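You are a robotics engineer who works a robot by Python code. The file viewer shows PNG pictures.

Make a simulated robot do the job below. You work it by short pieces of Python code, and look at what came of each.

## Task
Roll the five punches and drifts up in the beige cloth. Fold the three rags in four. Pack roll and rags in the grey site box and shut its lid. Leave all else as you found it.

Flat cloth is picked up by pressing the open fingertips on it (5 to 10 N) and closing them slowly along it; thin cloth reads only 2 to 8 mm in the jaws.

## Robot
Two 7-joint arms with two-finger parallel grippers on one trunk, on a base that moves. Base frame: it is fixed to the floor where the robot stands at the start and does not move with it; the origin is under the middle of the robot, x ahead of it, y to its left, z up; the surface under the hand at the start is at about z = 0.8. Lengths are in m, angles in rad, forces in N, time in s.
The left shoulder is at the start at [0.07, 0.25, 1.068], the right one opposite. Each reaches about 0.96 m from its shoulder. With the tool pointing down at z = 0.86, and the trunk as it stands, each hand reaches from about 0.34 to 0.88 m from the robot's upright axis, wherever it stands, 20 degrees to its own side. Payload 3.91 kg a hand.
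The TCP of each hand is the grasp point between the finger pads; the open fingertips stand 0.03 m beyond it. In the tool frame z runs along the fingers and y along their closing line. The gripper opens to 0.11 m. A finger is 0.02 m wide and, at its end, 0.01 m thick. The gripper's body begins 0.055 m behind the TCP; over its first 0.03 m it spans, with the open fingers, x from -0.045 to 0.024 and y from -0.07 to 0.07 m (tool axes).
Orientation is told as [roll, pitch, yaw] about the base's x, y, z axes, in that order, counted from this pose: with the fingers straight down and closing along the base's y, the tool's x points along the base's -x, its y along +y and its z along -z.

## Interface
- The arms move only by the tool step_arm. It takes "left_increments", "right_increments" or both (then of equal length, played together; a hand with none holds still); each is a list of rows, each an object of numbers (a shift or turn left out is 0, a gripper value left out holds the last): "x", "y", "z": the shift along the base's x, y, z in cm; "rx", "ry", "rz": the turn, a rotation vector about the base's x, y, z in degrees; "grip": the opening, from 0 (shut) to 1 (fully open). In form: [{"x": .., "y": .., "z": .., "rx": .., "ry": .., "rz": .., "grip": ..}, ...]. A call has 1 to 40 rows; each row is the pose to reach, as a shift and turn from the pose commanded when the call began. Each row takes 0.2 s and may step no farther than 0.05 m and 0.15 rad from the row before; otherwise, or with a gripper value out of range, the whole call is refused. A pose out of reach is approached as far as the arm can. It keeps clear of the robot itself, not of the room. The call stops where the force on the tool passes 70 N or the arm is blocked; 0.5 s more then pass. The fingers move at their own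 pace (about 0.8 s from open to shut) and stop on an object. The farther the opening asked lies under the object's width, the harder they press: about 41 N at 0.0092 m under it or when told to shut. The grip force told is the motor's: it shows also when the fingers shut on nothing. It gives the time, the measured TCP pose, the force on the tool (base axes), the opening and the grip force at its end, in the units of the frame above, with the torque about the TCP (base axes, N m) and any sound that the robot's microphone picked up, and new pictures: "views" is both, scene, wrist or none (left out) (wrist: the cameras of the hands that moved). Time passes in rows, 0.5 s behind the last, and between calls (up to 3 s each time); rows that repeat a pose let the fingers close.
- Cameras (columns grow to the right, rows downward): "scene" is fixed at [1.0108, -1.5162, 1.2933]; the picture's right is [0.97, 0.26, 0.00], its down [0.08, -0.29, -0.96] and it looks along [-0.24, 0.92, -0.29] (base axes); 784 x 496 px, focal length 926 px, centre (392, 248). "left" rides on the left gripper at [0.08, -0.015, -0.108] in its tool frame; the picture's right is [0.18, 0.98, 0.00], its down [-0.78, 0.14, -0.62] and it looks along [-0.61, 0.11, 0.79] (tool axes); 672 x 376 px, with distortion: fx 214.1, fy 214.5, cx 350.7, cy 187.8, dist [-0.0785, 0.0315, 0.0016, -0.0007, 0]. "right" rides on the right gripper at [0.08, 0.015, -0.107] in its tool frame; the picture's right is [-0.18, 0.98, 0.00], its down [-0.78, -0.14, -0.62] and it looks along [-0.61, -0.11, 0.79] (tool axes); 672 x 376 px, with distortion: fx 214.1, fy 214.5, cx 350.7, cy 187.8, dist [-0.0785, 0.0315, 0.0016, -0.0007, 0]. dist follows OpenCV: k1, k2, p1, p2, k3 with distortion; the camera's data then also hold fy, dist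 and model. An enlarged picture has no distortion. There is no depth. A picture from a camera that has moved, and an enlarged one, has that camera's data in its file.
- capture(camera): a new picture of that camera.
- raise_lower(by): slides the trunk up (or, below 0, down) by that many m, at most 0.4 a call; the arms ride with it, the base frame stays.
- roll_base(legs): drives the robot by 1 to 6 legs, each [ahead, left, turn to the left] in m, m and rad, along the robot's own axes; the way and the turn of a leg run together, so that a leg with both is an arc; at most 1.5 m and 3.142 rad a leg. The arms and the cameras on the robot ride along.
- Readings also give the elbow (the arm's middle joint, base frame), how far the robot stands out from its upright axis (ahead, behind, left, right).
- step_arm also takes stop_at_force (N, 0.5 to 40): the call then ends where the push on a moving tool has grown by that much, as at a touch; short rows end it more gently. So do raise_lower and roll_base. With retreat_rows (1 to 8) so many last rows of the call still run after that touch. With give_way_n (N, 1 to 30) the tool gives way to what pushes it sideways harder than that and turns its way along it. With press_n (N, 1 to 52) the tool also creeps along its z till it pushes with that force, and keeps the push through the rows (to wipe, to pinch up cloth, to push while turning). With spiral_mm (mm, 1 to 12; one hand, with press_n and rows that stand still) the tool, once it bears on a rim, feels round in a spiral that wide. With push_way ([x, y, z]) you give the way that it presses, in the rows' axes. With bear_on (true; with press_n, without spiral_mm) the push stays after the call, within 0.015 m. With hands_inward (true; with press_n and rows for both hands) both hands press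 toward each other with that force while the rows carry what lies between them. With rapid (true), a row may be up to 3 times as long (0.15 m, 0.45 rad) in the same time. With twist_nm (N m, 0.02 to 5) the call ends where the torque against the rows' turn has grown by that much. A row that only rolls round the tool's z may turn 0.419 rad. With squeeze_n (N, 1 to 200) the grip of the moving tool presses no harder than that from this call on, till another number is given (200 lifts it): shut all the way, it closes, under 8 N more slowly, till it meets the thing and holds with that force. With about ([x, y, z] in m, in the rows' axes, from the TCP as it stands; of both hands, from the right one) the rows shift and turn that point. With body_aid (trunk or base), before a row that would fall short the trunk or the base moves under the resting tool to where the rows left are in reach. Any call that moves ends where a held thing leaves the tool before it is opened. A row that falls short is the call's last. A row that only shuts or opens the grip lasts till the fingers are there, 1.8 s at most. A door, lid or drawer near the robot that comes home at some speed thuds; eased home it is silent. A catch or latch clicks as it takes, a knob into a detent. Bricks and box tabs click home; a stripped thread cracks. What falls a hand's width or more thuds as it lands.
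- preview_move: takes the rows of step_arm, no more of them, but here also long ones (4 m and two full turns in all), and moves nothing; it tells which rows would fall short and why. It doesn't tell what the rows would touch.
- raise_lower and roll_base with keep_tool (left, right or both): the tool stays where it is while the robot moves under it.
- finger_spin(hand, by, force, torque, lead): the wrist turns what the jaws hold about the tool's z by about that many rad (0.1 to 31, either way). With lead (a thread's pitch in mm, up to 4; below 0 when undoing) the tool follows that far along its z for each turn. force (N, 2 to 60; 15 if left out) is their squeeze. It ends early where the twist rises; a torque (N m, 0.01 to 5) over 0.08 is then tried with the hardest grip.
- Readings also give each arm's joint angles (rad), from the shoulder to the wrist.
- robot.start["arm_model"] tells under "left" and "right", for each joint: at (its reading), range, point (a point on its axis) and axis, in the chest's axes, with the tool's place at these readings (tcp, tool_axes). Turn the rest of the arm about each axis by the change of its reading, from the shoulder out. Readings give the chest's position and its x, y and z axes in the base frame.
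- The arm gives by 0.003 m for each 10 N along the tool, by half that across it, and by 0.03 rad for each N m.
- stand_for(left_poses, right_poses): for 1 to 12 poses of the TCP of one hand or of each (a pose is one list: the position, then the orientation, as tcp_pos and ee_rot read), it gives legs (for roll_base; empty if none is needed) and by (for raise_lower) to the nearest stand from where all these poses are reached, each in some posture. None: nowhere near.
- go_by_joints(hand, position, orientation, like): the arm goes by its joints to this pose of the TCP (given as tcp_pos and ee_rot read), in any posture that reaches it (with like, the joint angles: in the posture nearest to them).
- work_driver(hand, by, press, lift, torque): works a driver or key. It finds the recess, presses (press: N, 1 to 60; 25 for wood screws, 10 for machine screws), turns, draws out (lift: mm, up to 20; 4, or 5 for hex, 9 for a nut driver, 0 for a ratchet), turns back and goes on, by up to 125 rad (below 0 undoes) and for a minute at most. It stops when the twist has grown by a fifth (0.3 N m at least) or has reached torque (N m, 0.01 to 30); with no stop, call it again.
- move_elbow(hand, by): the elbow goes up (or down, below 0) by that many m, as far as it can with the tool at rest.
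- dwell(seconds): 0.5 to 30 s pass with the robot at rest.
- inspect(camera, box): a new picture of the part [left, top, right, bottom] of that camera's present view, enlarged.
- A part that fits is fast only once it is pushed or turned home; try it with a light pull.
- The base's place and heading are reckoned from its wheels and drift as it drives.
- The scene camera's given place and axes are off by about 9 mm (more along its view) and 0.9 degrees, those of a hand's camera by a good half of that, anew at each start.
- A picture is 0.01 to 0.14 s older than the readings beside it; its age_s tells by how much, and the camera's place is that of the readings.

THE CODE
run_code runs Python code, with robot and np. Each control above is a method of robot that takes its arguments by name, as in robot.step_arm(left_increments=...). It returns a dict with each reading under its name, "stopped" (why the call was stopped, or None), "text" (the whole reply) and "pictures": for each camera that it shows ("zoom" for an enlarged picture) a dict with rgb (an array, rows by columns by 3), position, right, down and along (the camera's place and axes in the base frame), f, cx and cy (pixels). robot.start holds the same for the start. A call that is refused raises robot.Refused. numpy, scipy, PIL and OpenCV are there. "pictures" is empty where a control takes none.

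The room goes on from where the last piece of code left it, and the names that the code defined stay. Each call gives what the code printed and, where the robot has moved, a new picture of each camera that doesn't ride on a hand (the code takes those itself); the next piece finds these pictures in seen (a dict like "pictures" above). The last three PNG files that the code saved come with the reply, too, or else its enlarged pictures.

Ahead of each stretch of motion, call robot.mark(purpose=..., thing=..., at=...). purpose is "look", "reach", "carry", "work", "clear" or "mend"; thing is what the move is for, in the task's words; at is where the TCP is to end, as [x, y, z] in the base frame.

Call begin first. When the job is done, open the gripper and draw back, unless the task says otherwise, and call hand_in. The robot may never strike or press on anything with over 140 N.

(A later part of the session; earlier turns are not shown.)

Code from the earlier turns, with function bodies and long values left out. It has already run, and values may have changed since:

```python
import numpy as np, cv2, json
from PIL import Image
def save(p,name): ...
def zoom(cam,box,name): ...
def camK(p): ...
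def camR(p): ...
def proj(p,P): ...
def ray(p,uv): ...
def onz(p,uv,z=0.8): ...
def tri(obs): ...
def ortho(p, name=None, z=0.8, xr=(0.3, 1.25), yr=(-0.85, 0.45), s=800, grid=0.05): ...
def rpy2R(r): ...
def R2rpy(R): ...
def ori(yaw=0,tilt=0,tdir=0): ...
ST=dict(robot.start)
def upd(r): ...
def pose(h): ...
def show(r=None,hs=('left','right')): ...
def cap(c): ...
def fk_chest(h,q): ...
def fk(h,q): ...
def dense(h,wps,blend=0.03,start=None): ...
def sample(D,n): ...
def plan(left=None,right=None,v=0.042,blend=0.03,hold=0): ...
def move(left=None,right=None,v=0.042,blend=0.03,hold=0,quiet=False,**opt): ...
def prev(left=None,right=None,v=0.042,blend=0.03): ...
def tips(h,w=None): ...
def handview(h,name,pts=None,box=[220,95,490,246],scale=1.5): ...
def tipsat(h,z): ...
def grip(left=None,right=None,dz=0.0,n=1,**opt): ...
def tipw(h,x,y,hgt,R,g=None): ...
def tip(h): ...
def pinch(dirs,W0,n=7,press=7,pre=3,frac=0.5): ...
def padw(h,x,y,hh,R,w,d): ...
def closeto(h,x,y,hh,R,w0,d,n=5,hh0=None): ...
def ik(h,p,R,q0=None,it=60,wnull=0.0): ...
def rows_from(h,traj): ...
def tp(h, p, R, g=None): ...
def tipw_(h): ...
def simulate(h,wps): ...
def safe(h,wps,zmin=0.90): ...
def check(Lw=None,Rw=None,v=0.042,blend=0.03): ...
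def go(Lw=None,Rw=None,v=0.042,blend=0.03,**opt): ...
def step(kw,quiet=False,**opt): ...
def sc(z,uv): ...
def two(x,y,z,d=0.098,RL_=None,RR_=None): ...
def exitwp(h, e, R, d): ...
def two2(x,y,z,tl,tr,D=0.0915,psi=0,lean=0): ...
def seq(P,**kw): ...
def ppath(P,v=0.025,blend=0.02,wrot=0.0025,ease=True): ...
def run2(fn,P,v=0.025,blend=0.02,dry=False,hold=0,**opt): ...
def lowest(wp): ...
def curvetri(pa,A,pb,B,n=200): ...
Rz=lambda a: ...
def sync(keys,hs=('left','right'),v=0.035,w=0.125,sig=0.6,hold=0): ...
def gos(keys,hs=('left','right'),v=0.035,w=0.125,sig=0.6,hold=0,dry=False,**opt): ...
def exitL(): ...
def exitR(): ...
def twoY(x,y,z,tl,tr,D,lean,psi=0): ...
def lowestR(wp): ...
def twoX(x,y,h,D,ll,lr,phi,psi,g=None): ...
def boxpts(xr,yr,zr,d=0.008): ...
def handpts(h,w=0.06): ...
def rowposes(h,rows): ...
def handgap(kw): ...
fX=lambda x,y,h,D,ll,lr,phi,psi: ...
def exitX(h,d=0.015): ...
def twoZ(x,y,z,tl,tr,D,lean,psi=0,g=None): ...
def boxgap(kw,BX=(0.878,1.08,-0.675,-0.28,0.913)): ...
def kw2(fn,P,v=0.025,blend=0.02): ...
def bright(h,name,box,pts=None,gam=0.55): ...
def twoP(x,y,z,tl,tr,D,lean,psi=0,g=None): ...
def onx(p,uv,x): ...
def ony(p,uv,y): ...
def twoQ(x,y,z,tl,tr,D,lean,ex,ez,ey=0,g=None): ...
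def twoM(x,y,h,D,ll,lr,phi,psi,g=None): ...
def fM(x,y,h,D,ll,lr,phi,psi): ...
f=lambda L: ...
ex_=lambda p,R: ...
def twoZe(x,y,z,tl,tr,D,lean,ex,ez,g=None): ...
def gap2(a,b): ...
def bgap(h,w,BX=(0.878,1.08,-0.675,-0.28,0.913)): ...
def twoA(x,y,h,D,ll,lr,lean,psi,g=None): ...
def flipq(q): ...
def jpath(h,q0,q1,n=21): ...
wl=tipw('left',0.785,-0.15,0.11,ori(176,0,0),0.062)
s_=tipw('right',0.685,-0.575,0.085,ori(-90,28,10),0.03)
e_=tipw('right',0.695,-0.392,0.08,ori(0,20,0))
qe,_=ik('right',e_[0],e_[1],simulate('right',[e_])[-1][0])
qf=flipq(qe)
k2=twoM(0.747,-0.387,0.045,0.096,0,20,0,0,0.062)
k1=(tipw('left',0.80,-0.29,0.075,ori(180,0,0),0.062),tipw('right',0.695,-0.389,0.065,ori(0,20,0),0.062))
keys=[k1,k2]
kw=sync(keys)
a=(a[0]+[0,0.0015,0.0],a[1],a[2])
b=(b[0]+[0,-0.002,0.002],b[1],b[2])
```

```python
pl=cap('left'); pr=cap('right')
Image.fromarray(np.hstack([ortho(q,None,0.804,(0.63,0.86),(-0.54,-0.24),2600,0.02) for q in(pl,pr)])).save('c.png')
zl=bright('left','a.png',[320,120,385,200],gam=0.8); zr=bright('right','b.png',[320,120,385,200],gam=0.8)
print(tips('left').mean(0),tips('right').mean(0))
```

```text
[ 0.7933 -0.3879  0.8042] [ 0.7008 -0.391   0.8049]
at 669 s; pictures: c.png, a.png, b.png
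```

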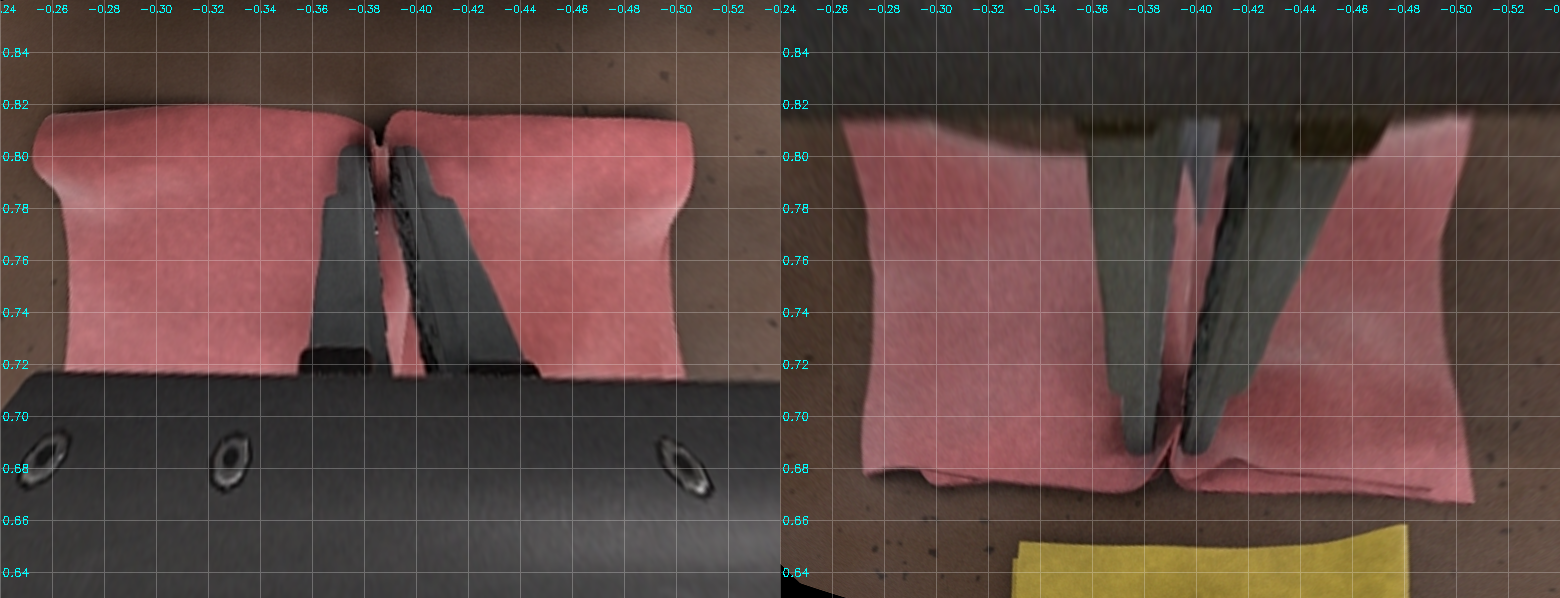

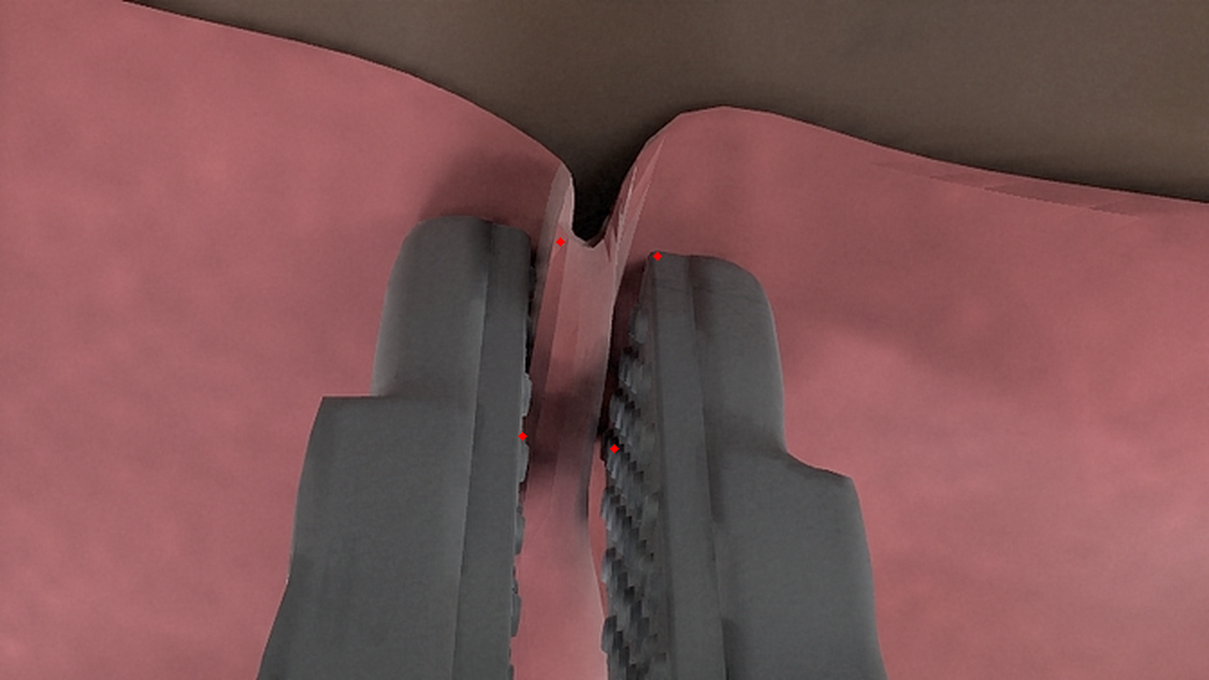

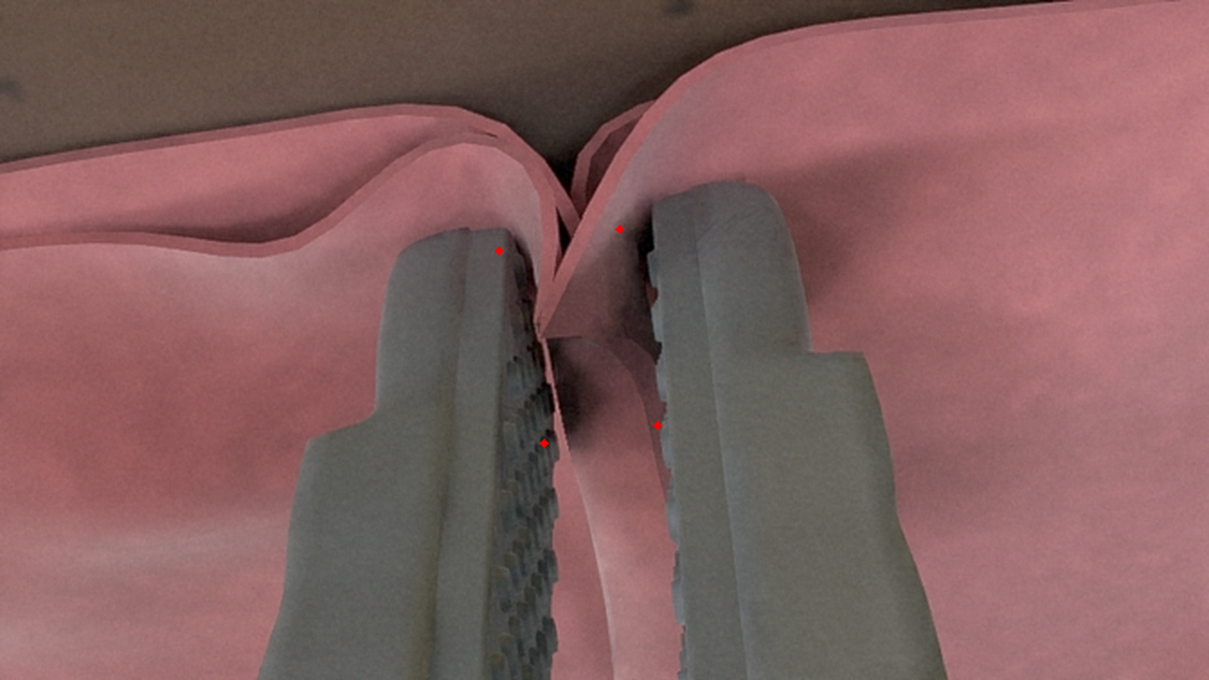

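```python
pL,RL=pose('left'); pR,RR=pose('right')
trL=[(pL+[0,0.002,0.005],RL,0.014),(pL+[0,0.007,0.007],RL,0.024),(pL+[0,0.0075,0.004],RL,0.024)]
trR=[(pR+[-0.001,0.002,0.005],RR,0.016),(pR+[-0.003,0.0075,0.007],RR,0.026),(pR+[-0.002,0.008,0.004],RR,0.026)]
robot.mark(purpose='mend',thing='pink rag',at=[float(v) for v in trL[-1][0]])
r=step({'left_increments':rows_from('left',trL),'right_increments':rows_from('right',trR)})
zl=bright('left','a.png',[290,100,420,200],gam=0.8); zr=bright('right','b.png',[290,100,420,200],gam=0.8)
```

```text
t 670.1 stopped: None
  left pos [0.7937, -0.3802, 0.8349] rot [  0.    0.  179.5] F [-0.3, 0.5, 0.4] w 0.0242 gf 0.1 q [1.744, -0.169, -2.105, 0.885, -1.065, 1.262, 0.922]
  right pos [0.6877, -0.3827, 0.8331] rot [ -0.1 -20.    0.1] F [-0.6, 0.1, 0.9] w 0.0264 gf 0.2 q [1.85, 0.529, -2.07, 1.941, 1.292, -1.103, 1.494]
at 670 s; pictures: scene, a.png, b.png
```

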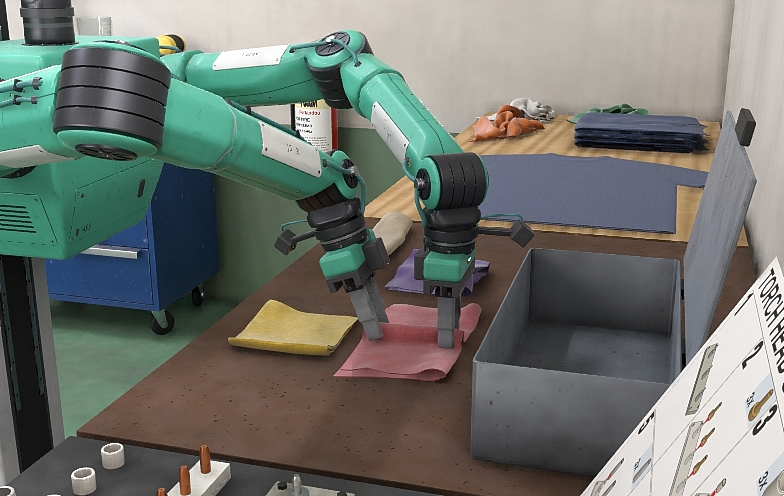

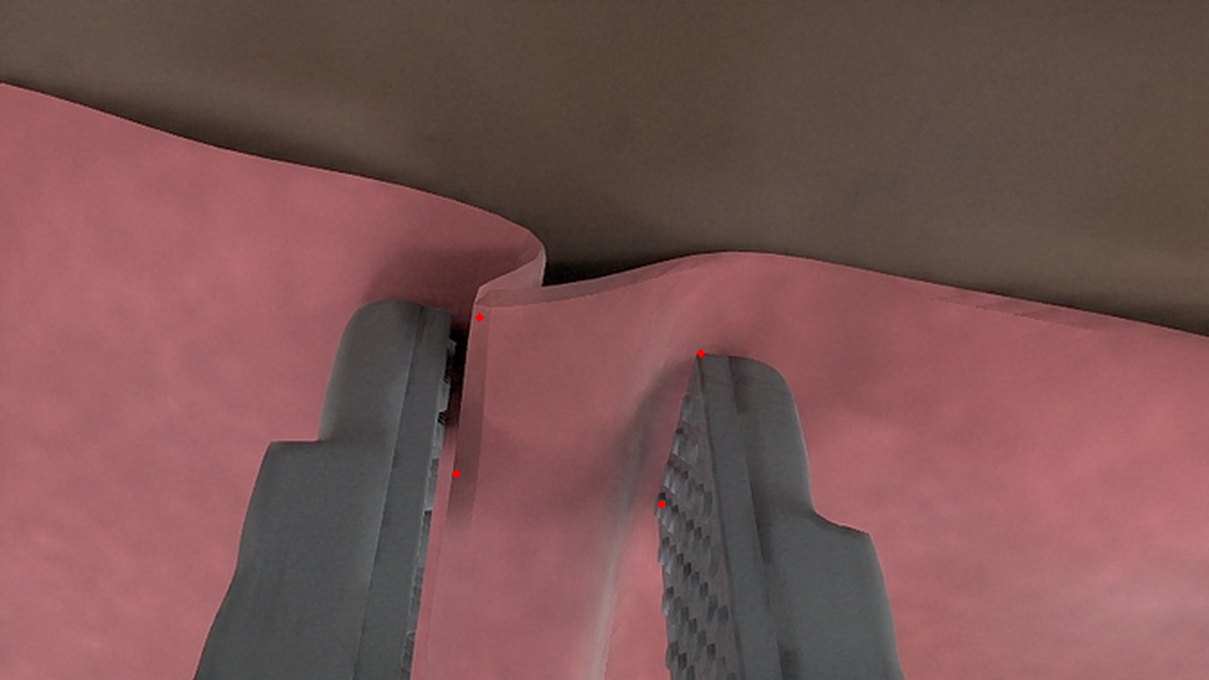

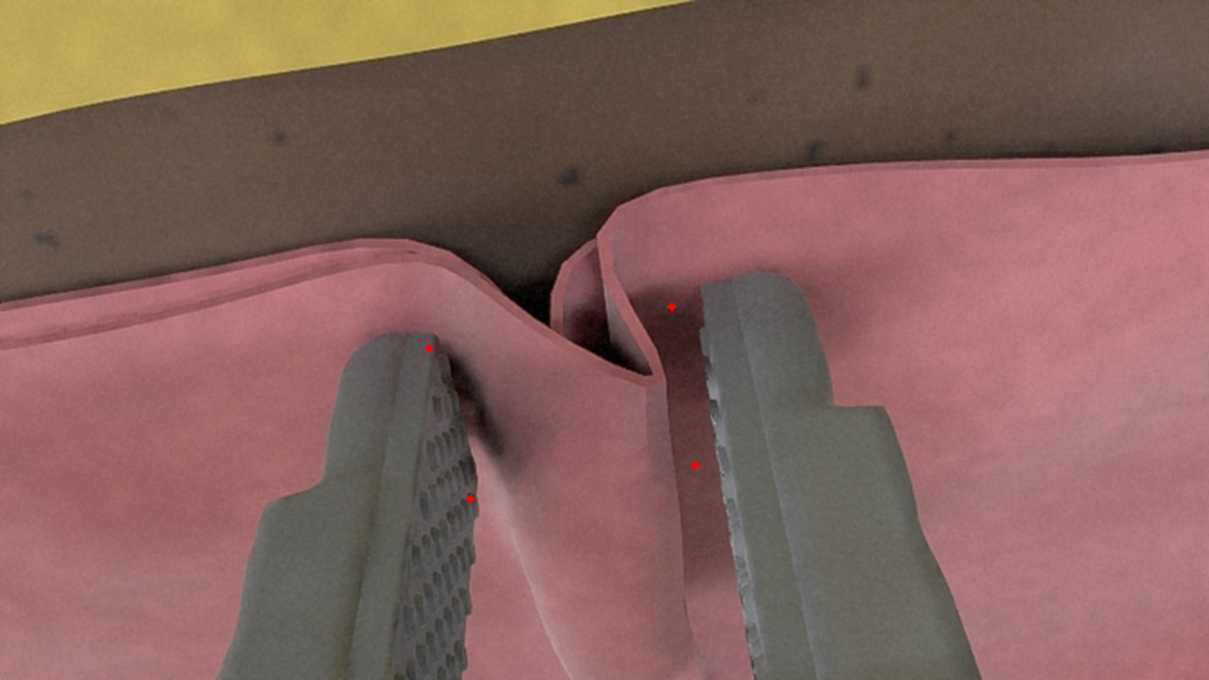

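```python
robot.mark(purpose='work',thing='pink rag',at=[0.7937,-0.3802,0.834])
r=pinch({'left':(0,1),'right':(0,1)},0.025,n=3,press=5,pre=1,frac=0)
z=zoom('scene',[310,250,530,400],'c.png')
zl=bright('left','a.png',[290,100,420,200],gam=0.8); zr=bright('right','b.png',[290,100,420,200],gam=0.8)
```

```text
t 672.3 stopped: None
  left pos [0.7934, -0.3801, 0.8342] rot [ -0.1  -0.1 179.5] F [-2.4, 1.1, 4.5] w 0.0081 gf 37.9 q [1.74, -0.171, -2.105, 0.878, -1.065, 1.265, 0.918]
  right pos [0.689, -0.3827, 0.8328] rot [ -0.2 -20.3   0. ] F [1.2, -0.3, 6.2] w 0.0037 gf 40.9 q [1.845, 0.527, -2.068, 1.936, 1.286, -1.105, 1.494]
at 672 s; pictures: scene, c.png, a.png, b.png
```

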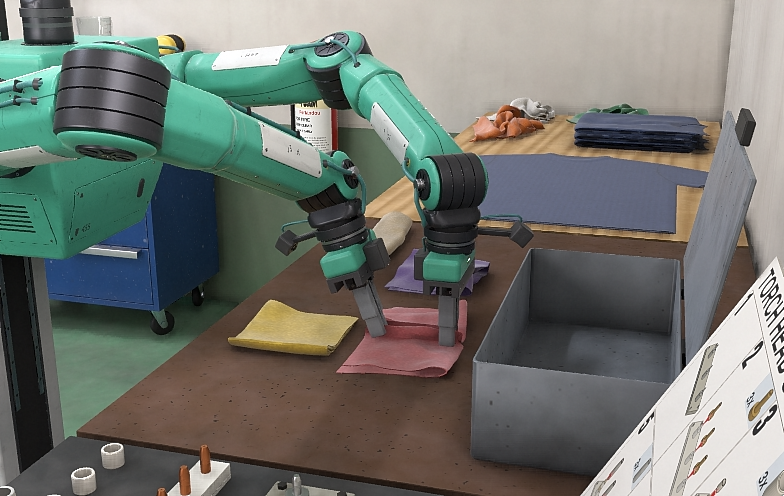

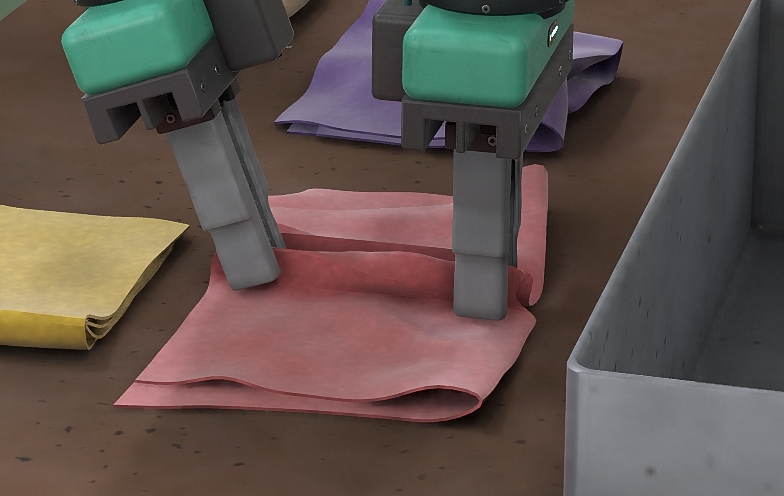

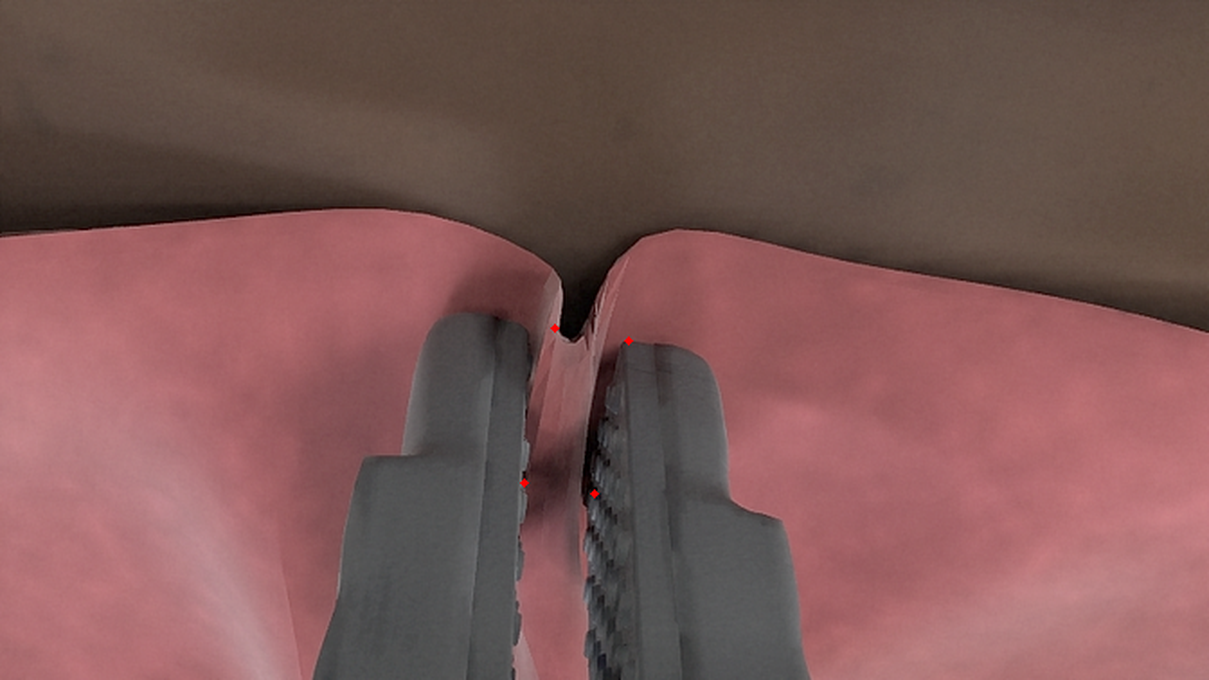

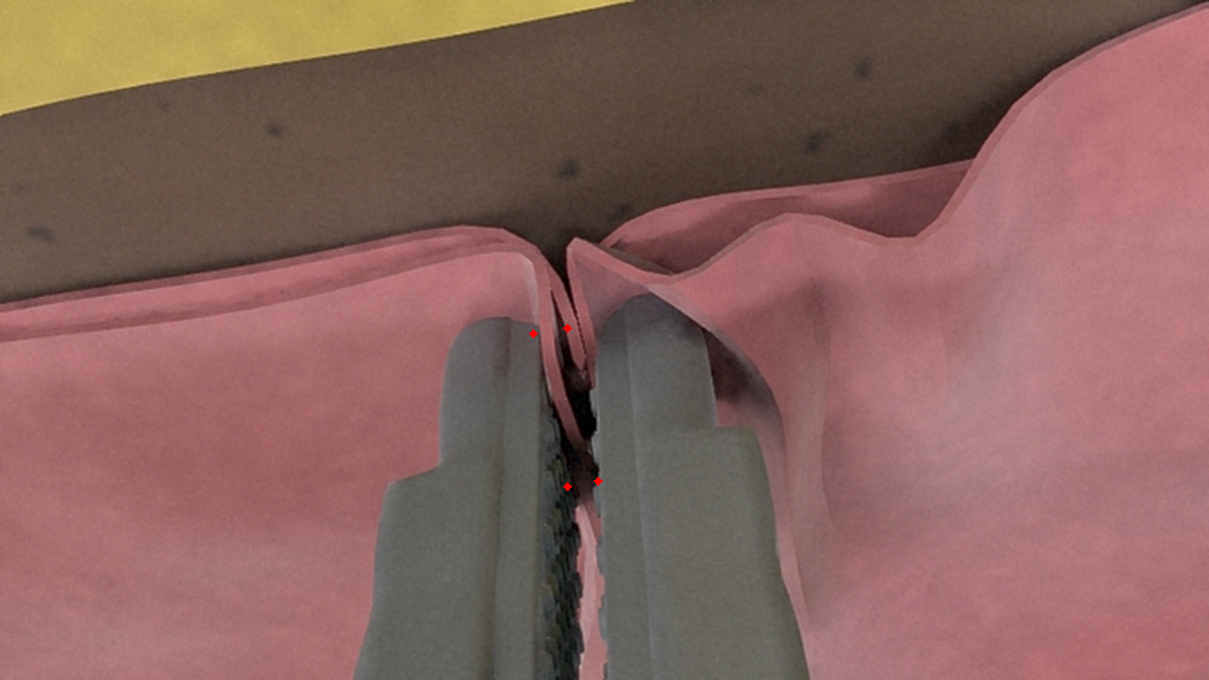

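```python
tl_=tips('left').mean(0); tr_=tips('right').mean(0); c=(tl_+tr_)/2; D0=np.linalg.norm((tl_-tr_)[:2]); psi0=np.degrees(np.arctan2((tl_-tr_)[1],(tl_-tr_)[0])); print(c,D0,psi0)
def fM(x,y,h,D,ll,lr,phi,psi):
    a,b=twoM(x,y,h,D,ll,lr,phi,psi,0.0); v=Rz(psi)@np.array([0,0.0013,0]); return (a[0]+v,a[1],a[2]),(b[0]-v+[0,0,0.002],b[1],b[2])
P=[(c[0],c[1],0.004,D0,0,20,0,0),(c[0],c[1],0.055,D0,0,20,0,0)]
kw=kw2(fM,P,v=0.018); print(handgap(kw),boxgap(kw))
robot.mark(purpose='work',thing='pink rag',at=[float(v) for v in fM(*P[-1])[0][0]])
r=run2(fM,P,v=0.018); Plast=P[-1]
z=zoom('scene',[310,240,530,390],'c.png')
zl=bright('left','a.png',[240,60,470,200],gam=0.8); zr=bright('right','b.png',[240,60,470,200],gam=0.8)
```

```text
[ 0.7464 -0.3814  0.8044] 0.0940122044233948 1.6946928018002467
[0.019 0.019 0.019 0.019 0.019] [np.float64(0.028), np.float64(0.158)]
t 673.9 stopped: None
  left pos [0.7933, -0.3794, 0.8843] rot [   0.1   -0.1 -180. ] F [-3.2, 1.0, -0.1] w 0.0053 gf 25.9 q [1.812, -0.154, -2.066, 0.899, -1.04, 1.323, 0.93]
  right pos [0.6895, -0.3824, 0.8812] rot [  0.1 -19.8  -0.2] F [2.7, -0.2, -0.4] w 0.0037 gf 41.1 q [1.923, 0.546, -2.025, 1.946, 1.396, -1.15, 1.438]
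at 674 s; pictures: scene, c.png, a.png, b.png
```

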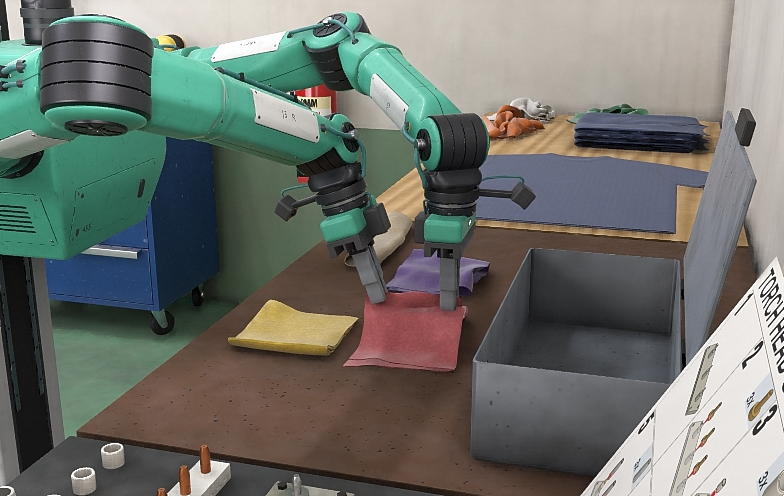

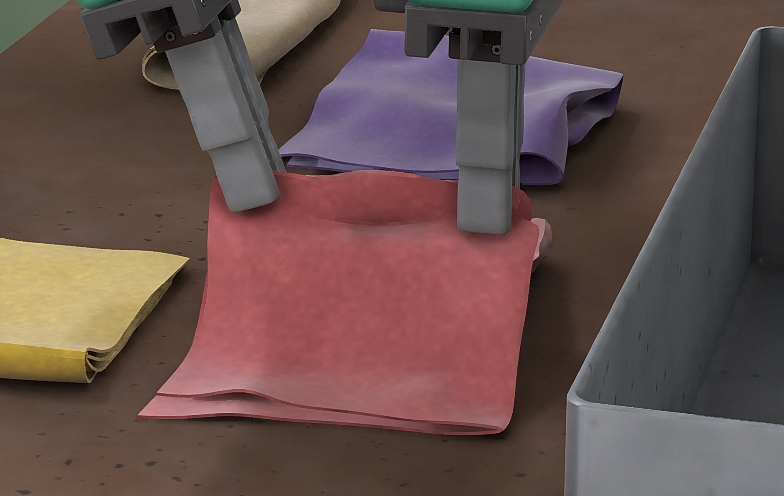

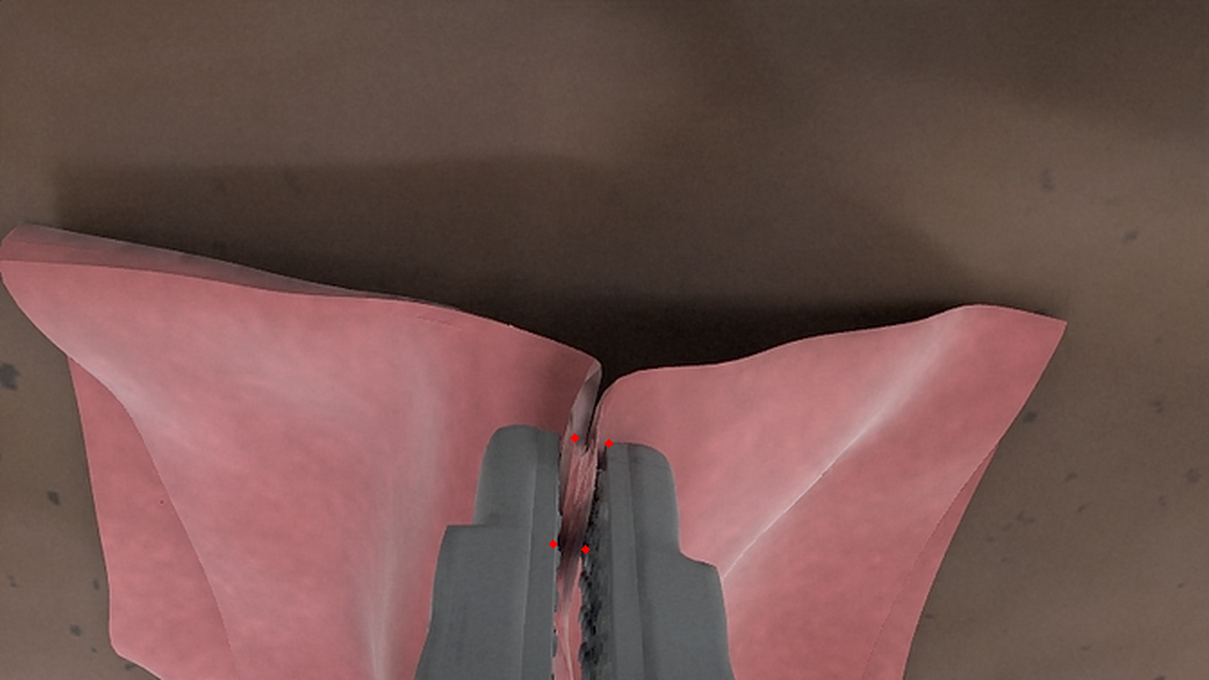

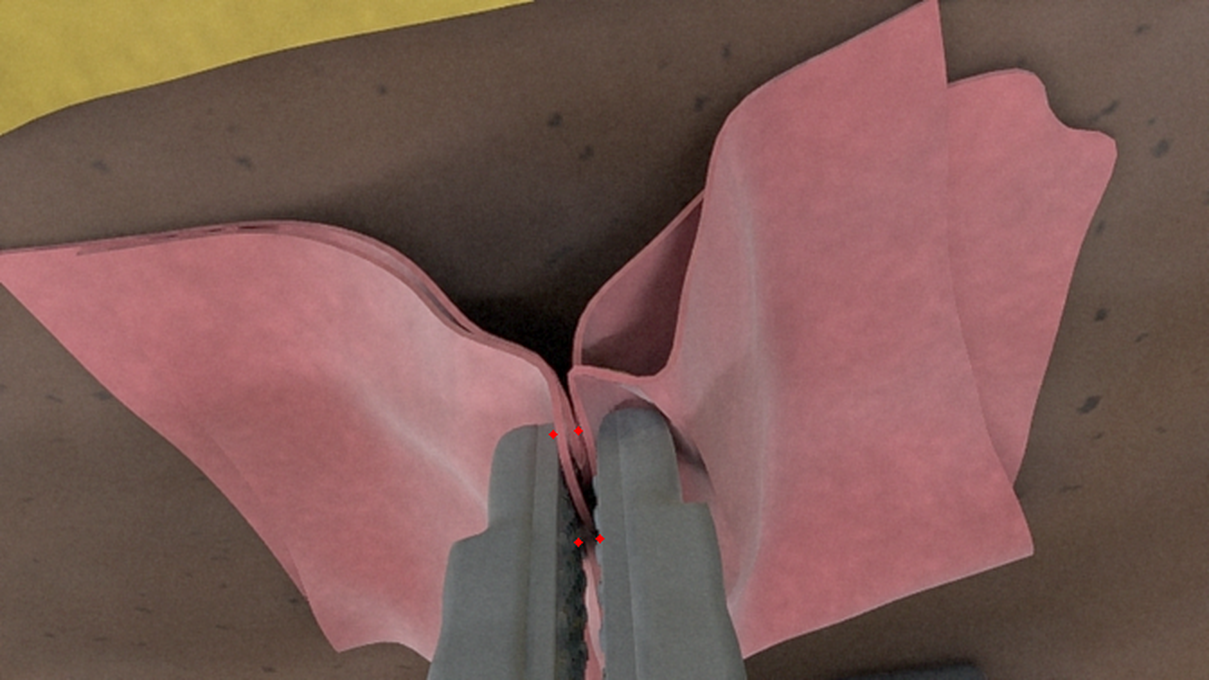

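```python
D0=0.0925
P=[Plast,(0.748,-0.382,0.135,D0,0,20,0,2),(0.77,-0.384,0.16,D0,0,20,0,35),(0.815,-0.385,0.155,D0,0,20,2,90)]
kw=kw2(fM,P,v=0.02); print(handgap(kw).min(),boxgap(kw),len(kw['left_increments']))
robot.mark(purpose='work',thing='pink rag',at=[float(v) for v in fM(*P[-1])[0][0]])
r=run2(fM,P,v=0.02)
if r is not None: Plast=P[-1]
```

```text
0.017 [np.float64(0.061), np.float64(0.056)] 17
t 678.1 stopped: None
  left pos [0.8138, -0.3392, 0.9879] rot [  1.9   0.4 -90.1] F [-0.4, -0.6, 0.1] w 0.0034 gf 41.1 q [1.997, -0.113, -2.147, 0.89, -0.876, 1.393, 2.391]
  right pos [0.8153, -0.4418, 0.9826] rot [ -2.1 -20.2  90.8] F [0.4, 1.6, -0.6] w 0.0037 gf 41.3 q [1.791, 0.597, -1.698, 1.304, 1.995, -1.363, -0.902]
at 678 s; pictures: scene
```

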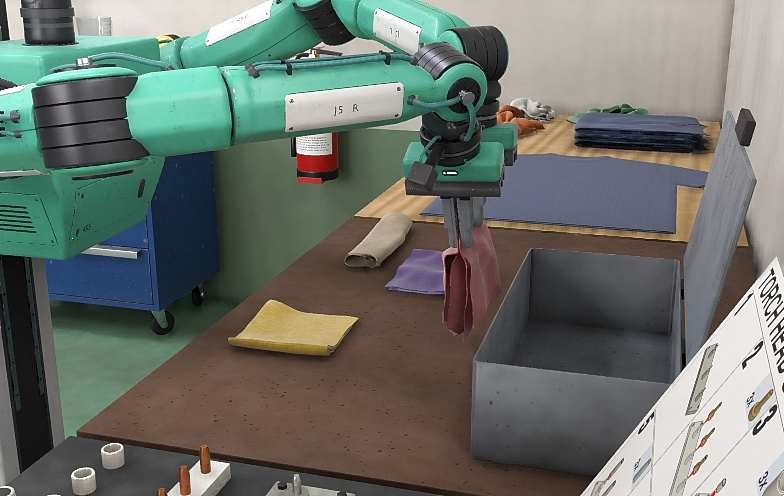

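```python
z=zoom('scene',[350,190,560,370],'c.png')
zl=bright('left','a.png',[240,30,470,190],gam=0.8); zr=bright('right','b.png',[240,0,490,190],gam=0.8)
```

```text
at 679 s; pictures: c.png, a.png, b.png
```

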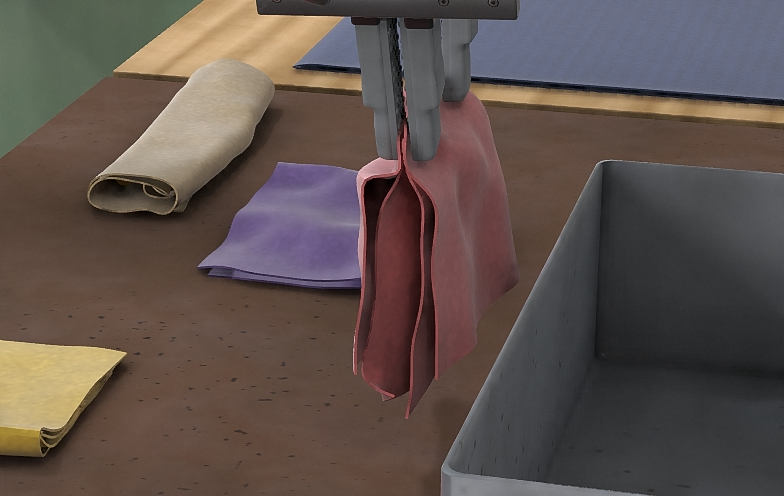

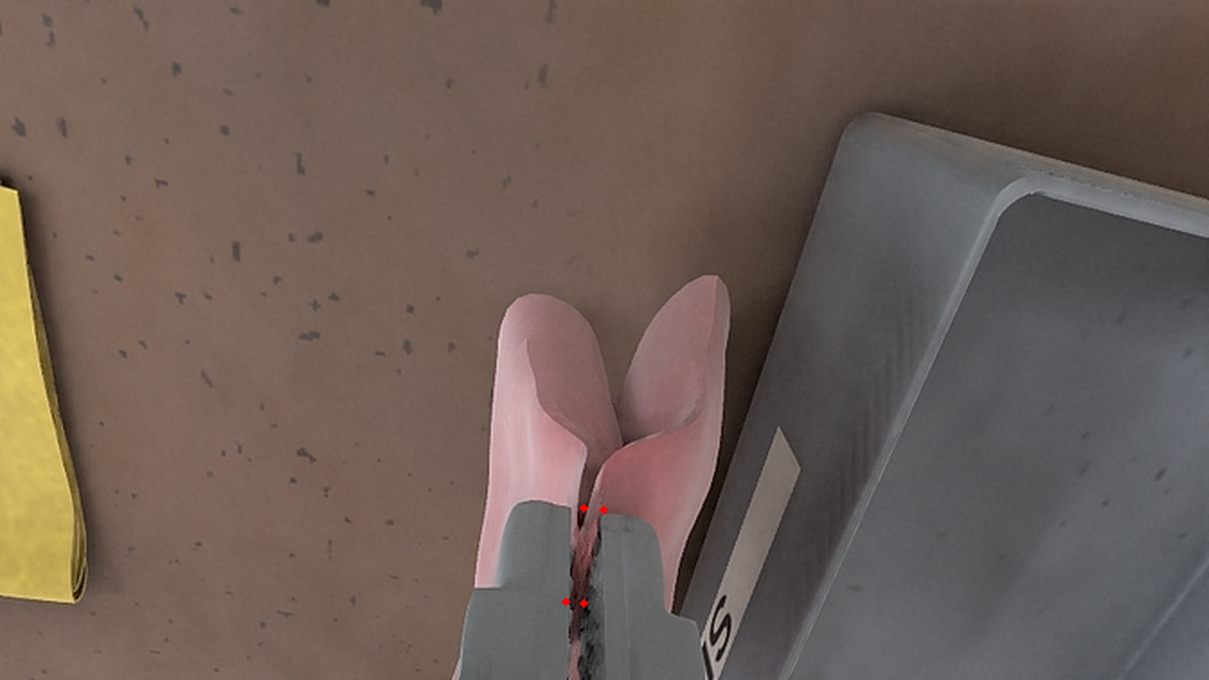

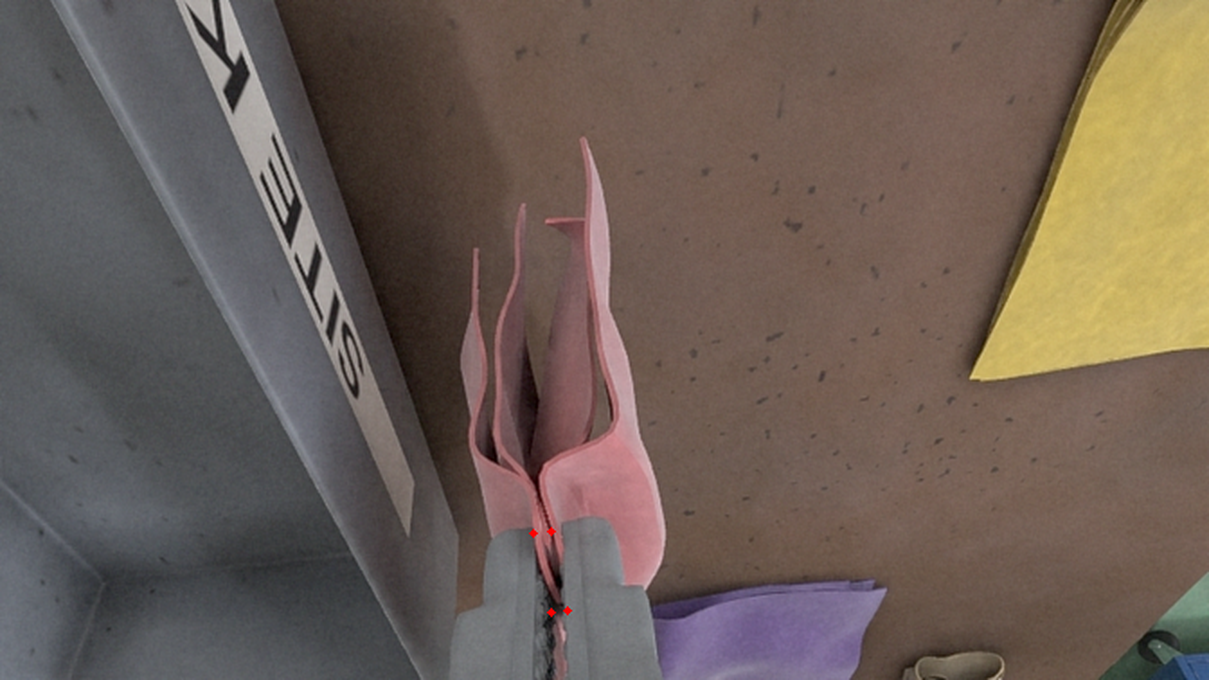

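```python
D0=0.0915
P=[Plast,(0.820,-0.385,0.126,D0,0,20,4,90),(0.755,-0.385,0.064,D0,0,20,15,90),(0.690,-0.385,0.018,D0,0,20,22,90)]
kw=kw2(fM,P,v=0.018); print(handgap(kw).min(),boxgap(kw),[lowest(w) for w in fM(*P[-1])])
robot.mark(purpose='work',thing='pink rag',at=[float(v) for v in fM(*P[-1])[0][0]])
r=run2(fM,P,v=0.018)
if r is not None:
    Plast=P[-1]
    z=zoom('scene',[310,260,510,390],'c.png')
    zl=bright('left','a.png',[280,40,560,200],gam=0.8); zr=bright('right','b.png',[150,40,450,200],gam=0.8)
```

```text
0.016 [np.float64(0.046), np.float64(0.041)] [array([0.873, 0.908, 0.816]), array([0.858, 0.924, 0.811])]
t 682.9 stopped: None
  left pos [0.6765, -0.339, 0.8479] rot [ 22.2   0.  -89.6] F [0.0, -0.2, 0.3] w 0.0034 gf 40.9 q [1.279, 0.159, -1.372, 1.716, -2.234, 1.719, 3.016]
  right pos [0.6804, -0.4407, 0.845] rot [-22.9 -18.4  97.8] F [0.3, 0.8, 0.1] w 0.0037 gf 40.9 q [1.686, 0.897, -1.88, 2.03, 1.318, -0.873, -0.419]
at 683 s; pictures: scene, c.png, a.png, b.png
```

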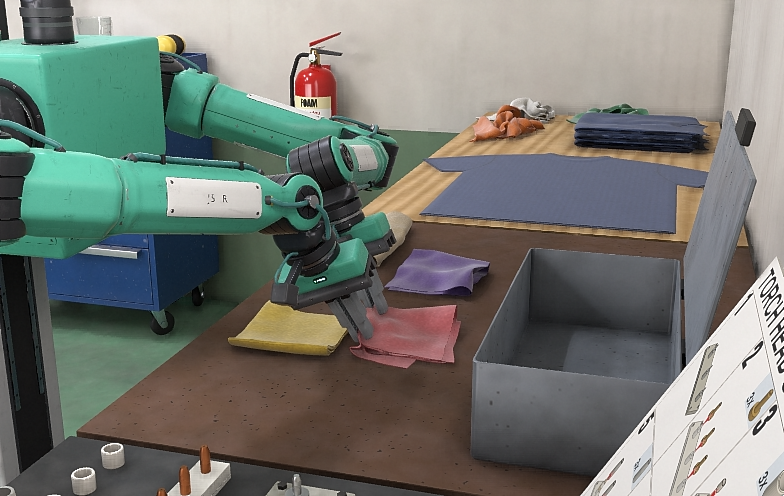

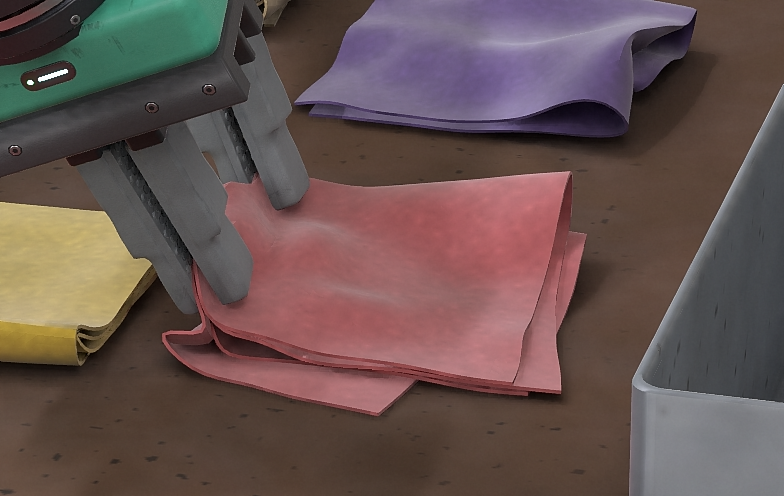

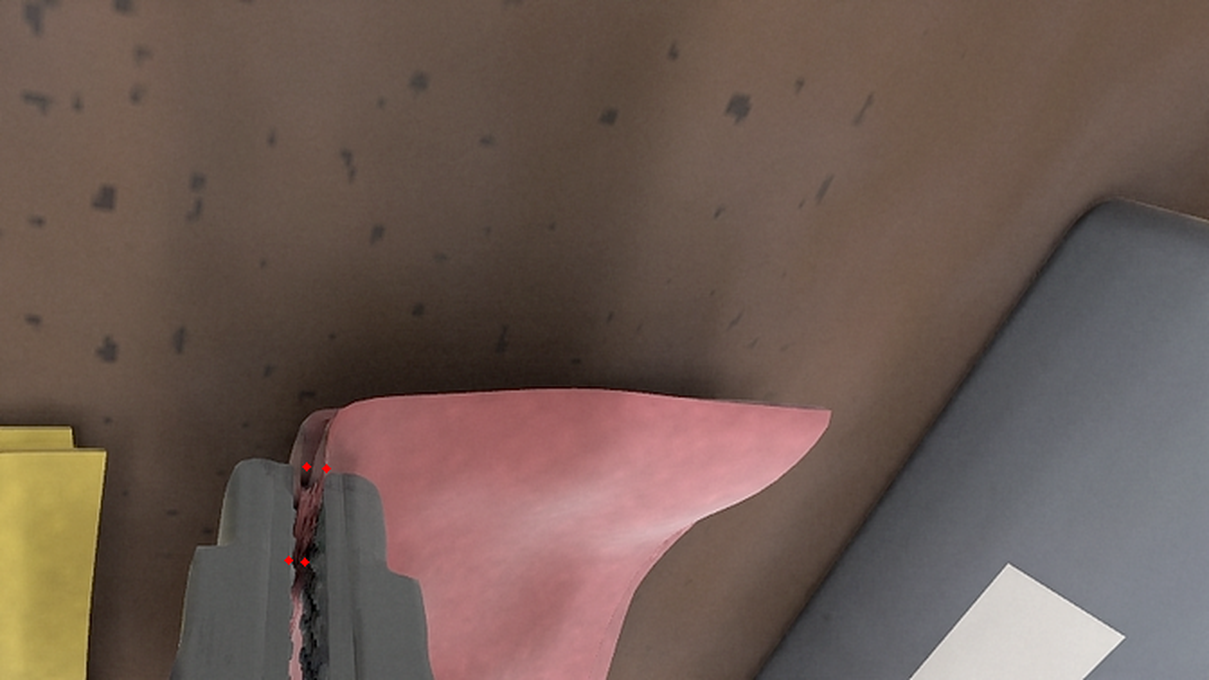

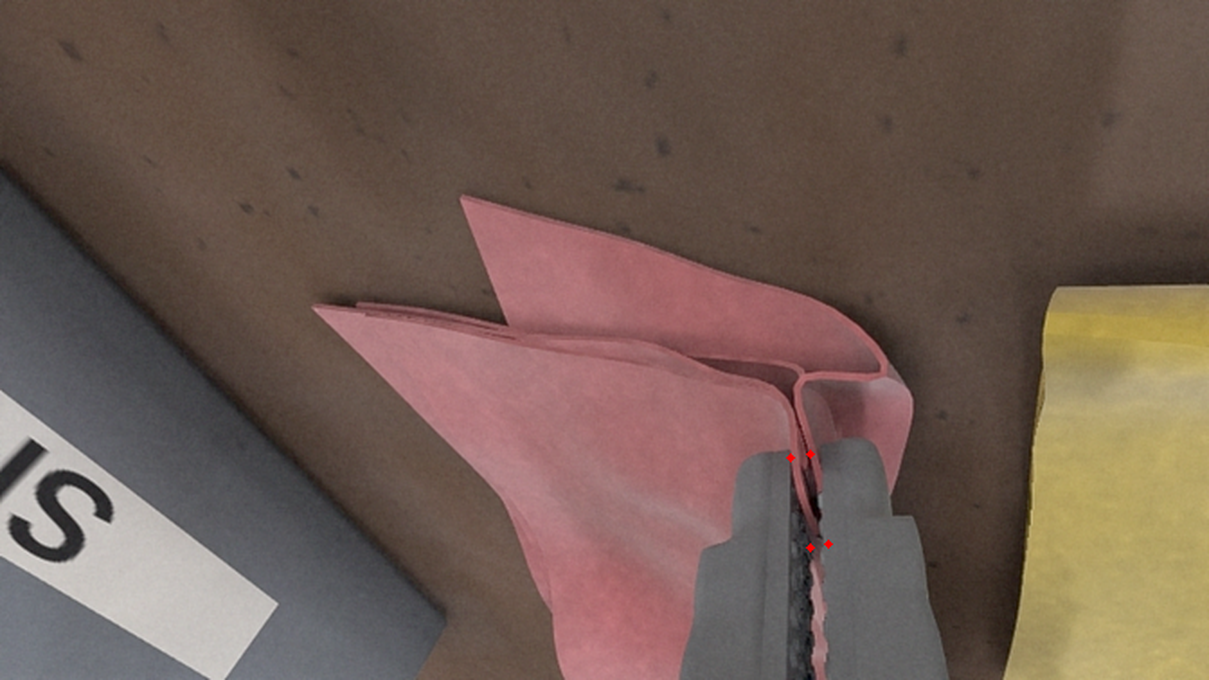

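```python
PA=[Plast,(0.725,-0.385,0.075,D0,0,20,12,90),(0.745,-0.378,0.15,D0,0,20,0,86),(0.68,-0.28,0.175,D0,0,20,0,45),(0.592,-0.160,0.160,D0,0,20,0,0)]
PB=[PA[-1],(0.588,-0.160,0.126,D0,0,20,-3,0),(0.586,-0.228,0.064,D0,0,20,-17,0),(0.585,-0.295,0.018,D0,0,20,-28,0)]
kw=kw2(fM,PA,v=0.024); print(handgap(kw).min(),boxgap(kw)); run2(fM,PA,v=0.024,dry=True)
run2(fM,PA+PB[1:],v=0.024,dry=True); print([lowest(w) for w in fM(*PB[-1])])
```

```text
0.016 [np.float64(0.116), np.float64(0.109)]
19 rows every row is in reach (True, np.float64(0.969)) (True, np.float64(1.102))
28 rows every row is in reach (True, np.float64(0.971)) (True, np.float64(1.104))
[array([0.862, 0.901, 0.814]), array([0.849, 0.916, 0.81 ])]
at 683 s; pictures: scene
```

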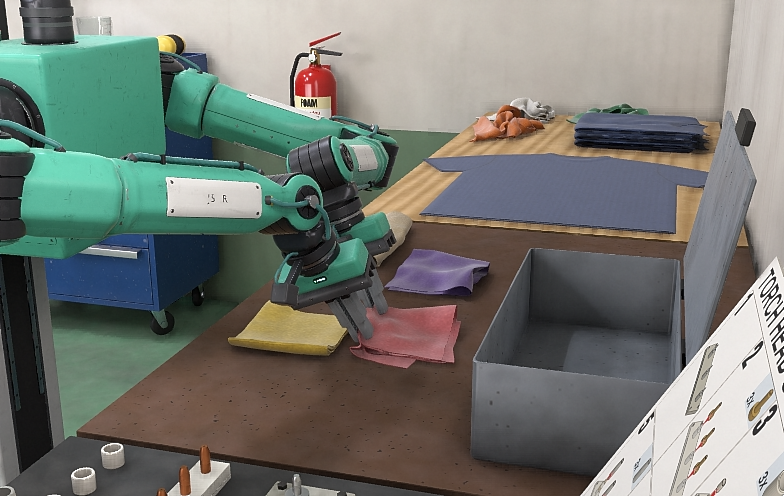

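```python
robot.mark(purpose='mend',thing='pink rag',at=[float(v) for v in fM(*PA[-1])[0][0]])
r=run2(fM,PA,v=0.024)
if r is not None: Plast=PA[-1]; print(ST['left_elbow'],ST['right_elbow'])
```

```text
t 687.2 stopped: None
  left pos [0.6383, -0.1575, 0.9923] rot [  0.   -0.4 180. ] F [-1.7, 0.4, 0.2] w 0.0034 gf 41.0 q [1.679, 0.588, -1.412, 1.859, -1.417, 1.756, 1.293]
  right pos [0.5359, -0.1599, 0.9874] rot [ -0.2 -19.9  -0.2] F [1.8, 0.0, -0.7] w 0.0037 gf 40.6 q [2.196, 0.007, -1.826, 1.929, 1.751, -1.246, 1.857]
[0.5169, 0.1859, 1.114] [0.502, -0.5031, 1.3042]
at 687 s; pictures: scene
```

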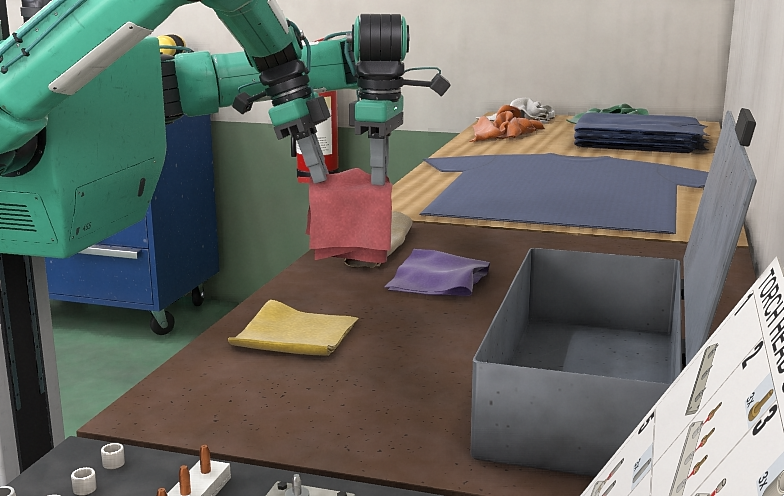

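```python
z=zoom('scene',[260,160,460,320],'c.png')
zl=bright('left','a.png',[240,30,470,190],gam=0.8); zr=bright('right','b.png',[240,0,490,190],gam=0.8)
```

```text
at 690 s; pictures: c.png, a.png, b.png
```

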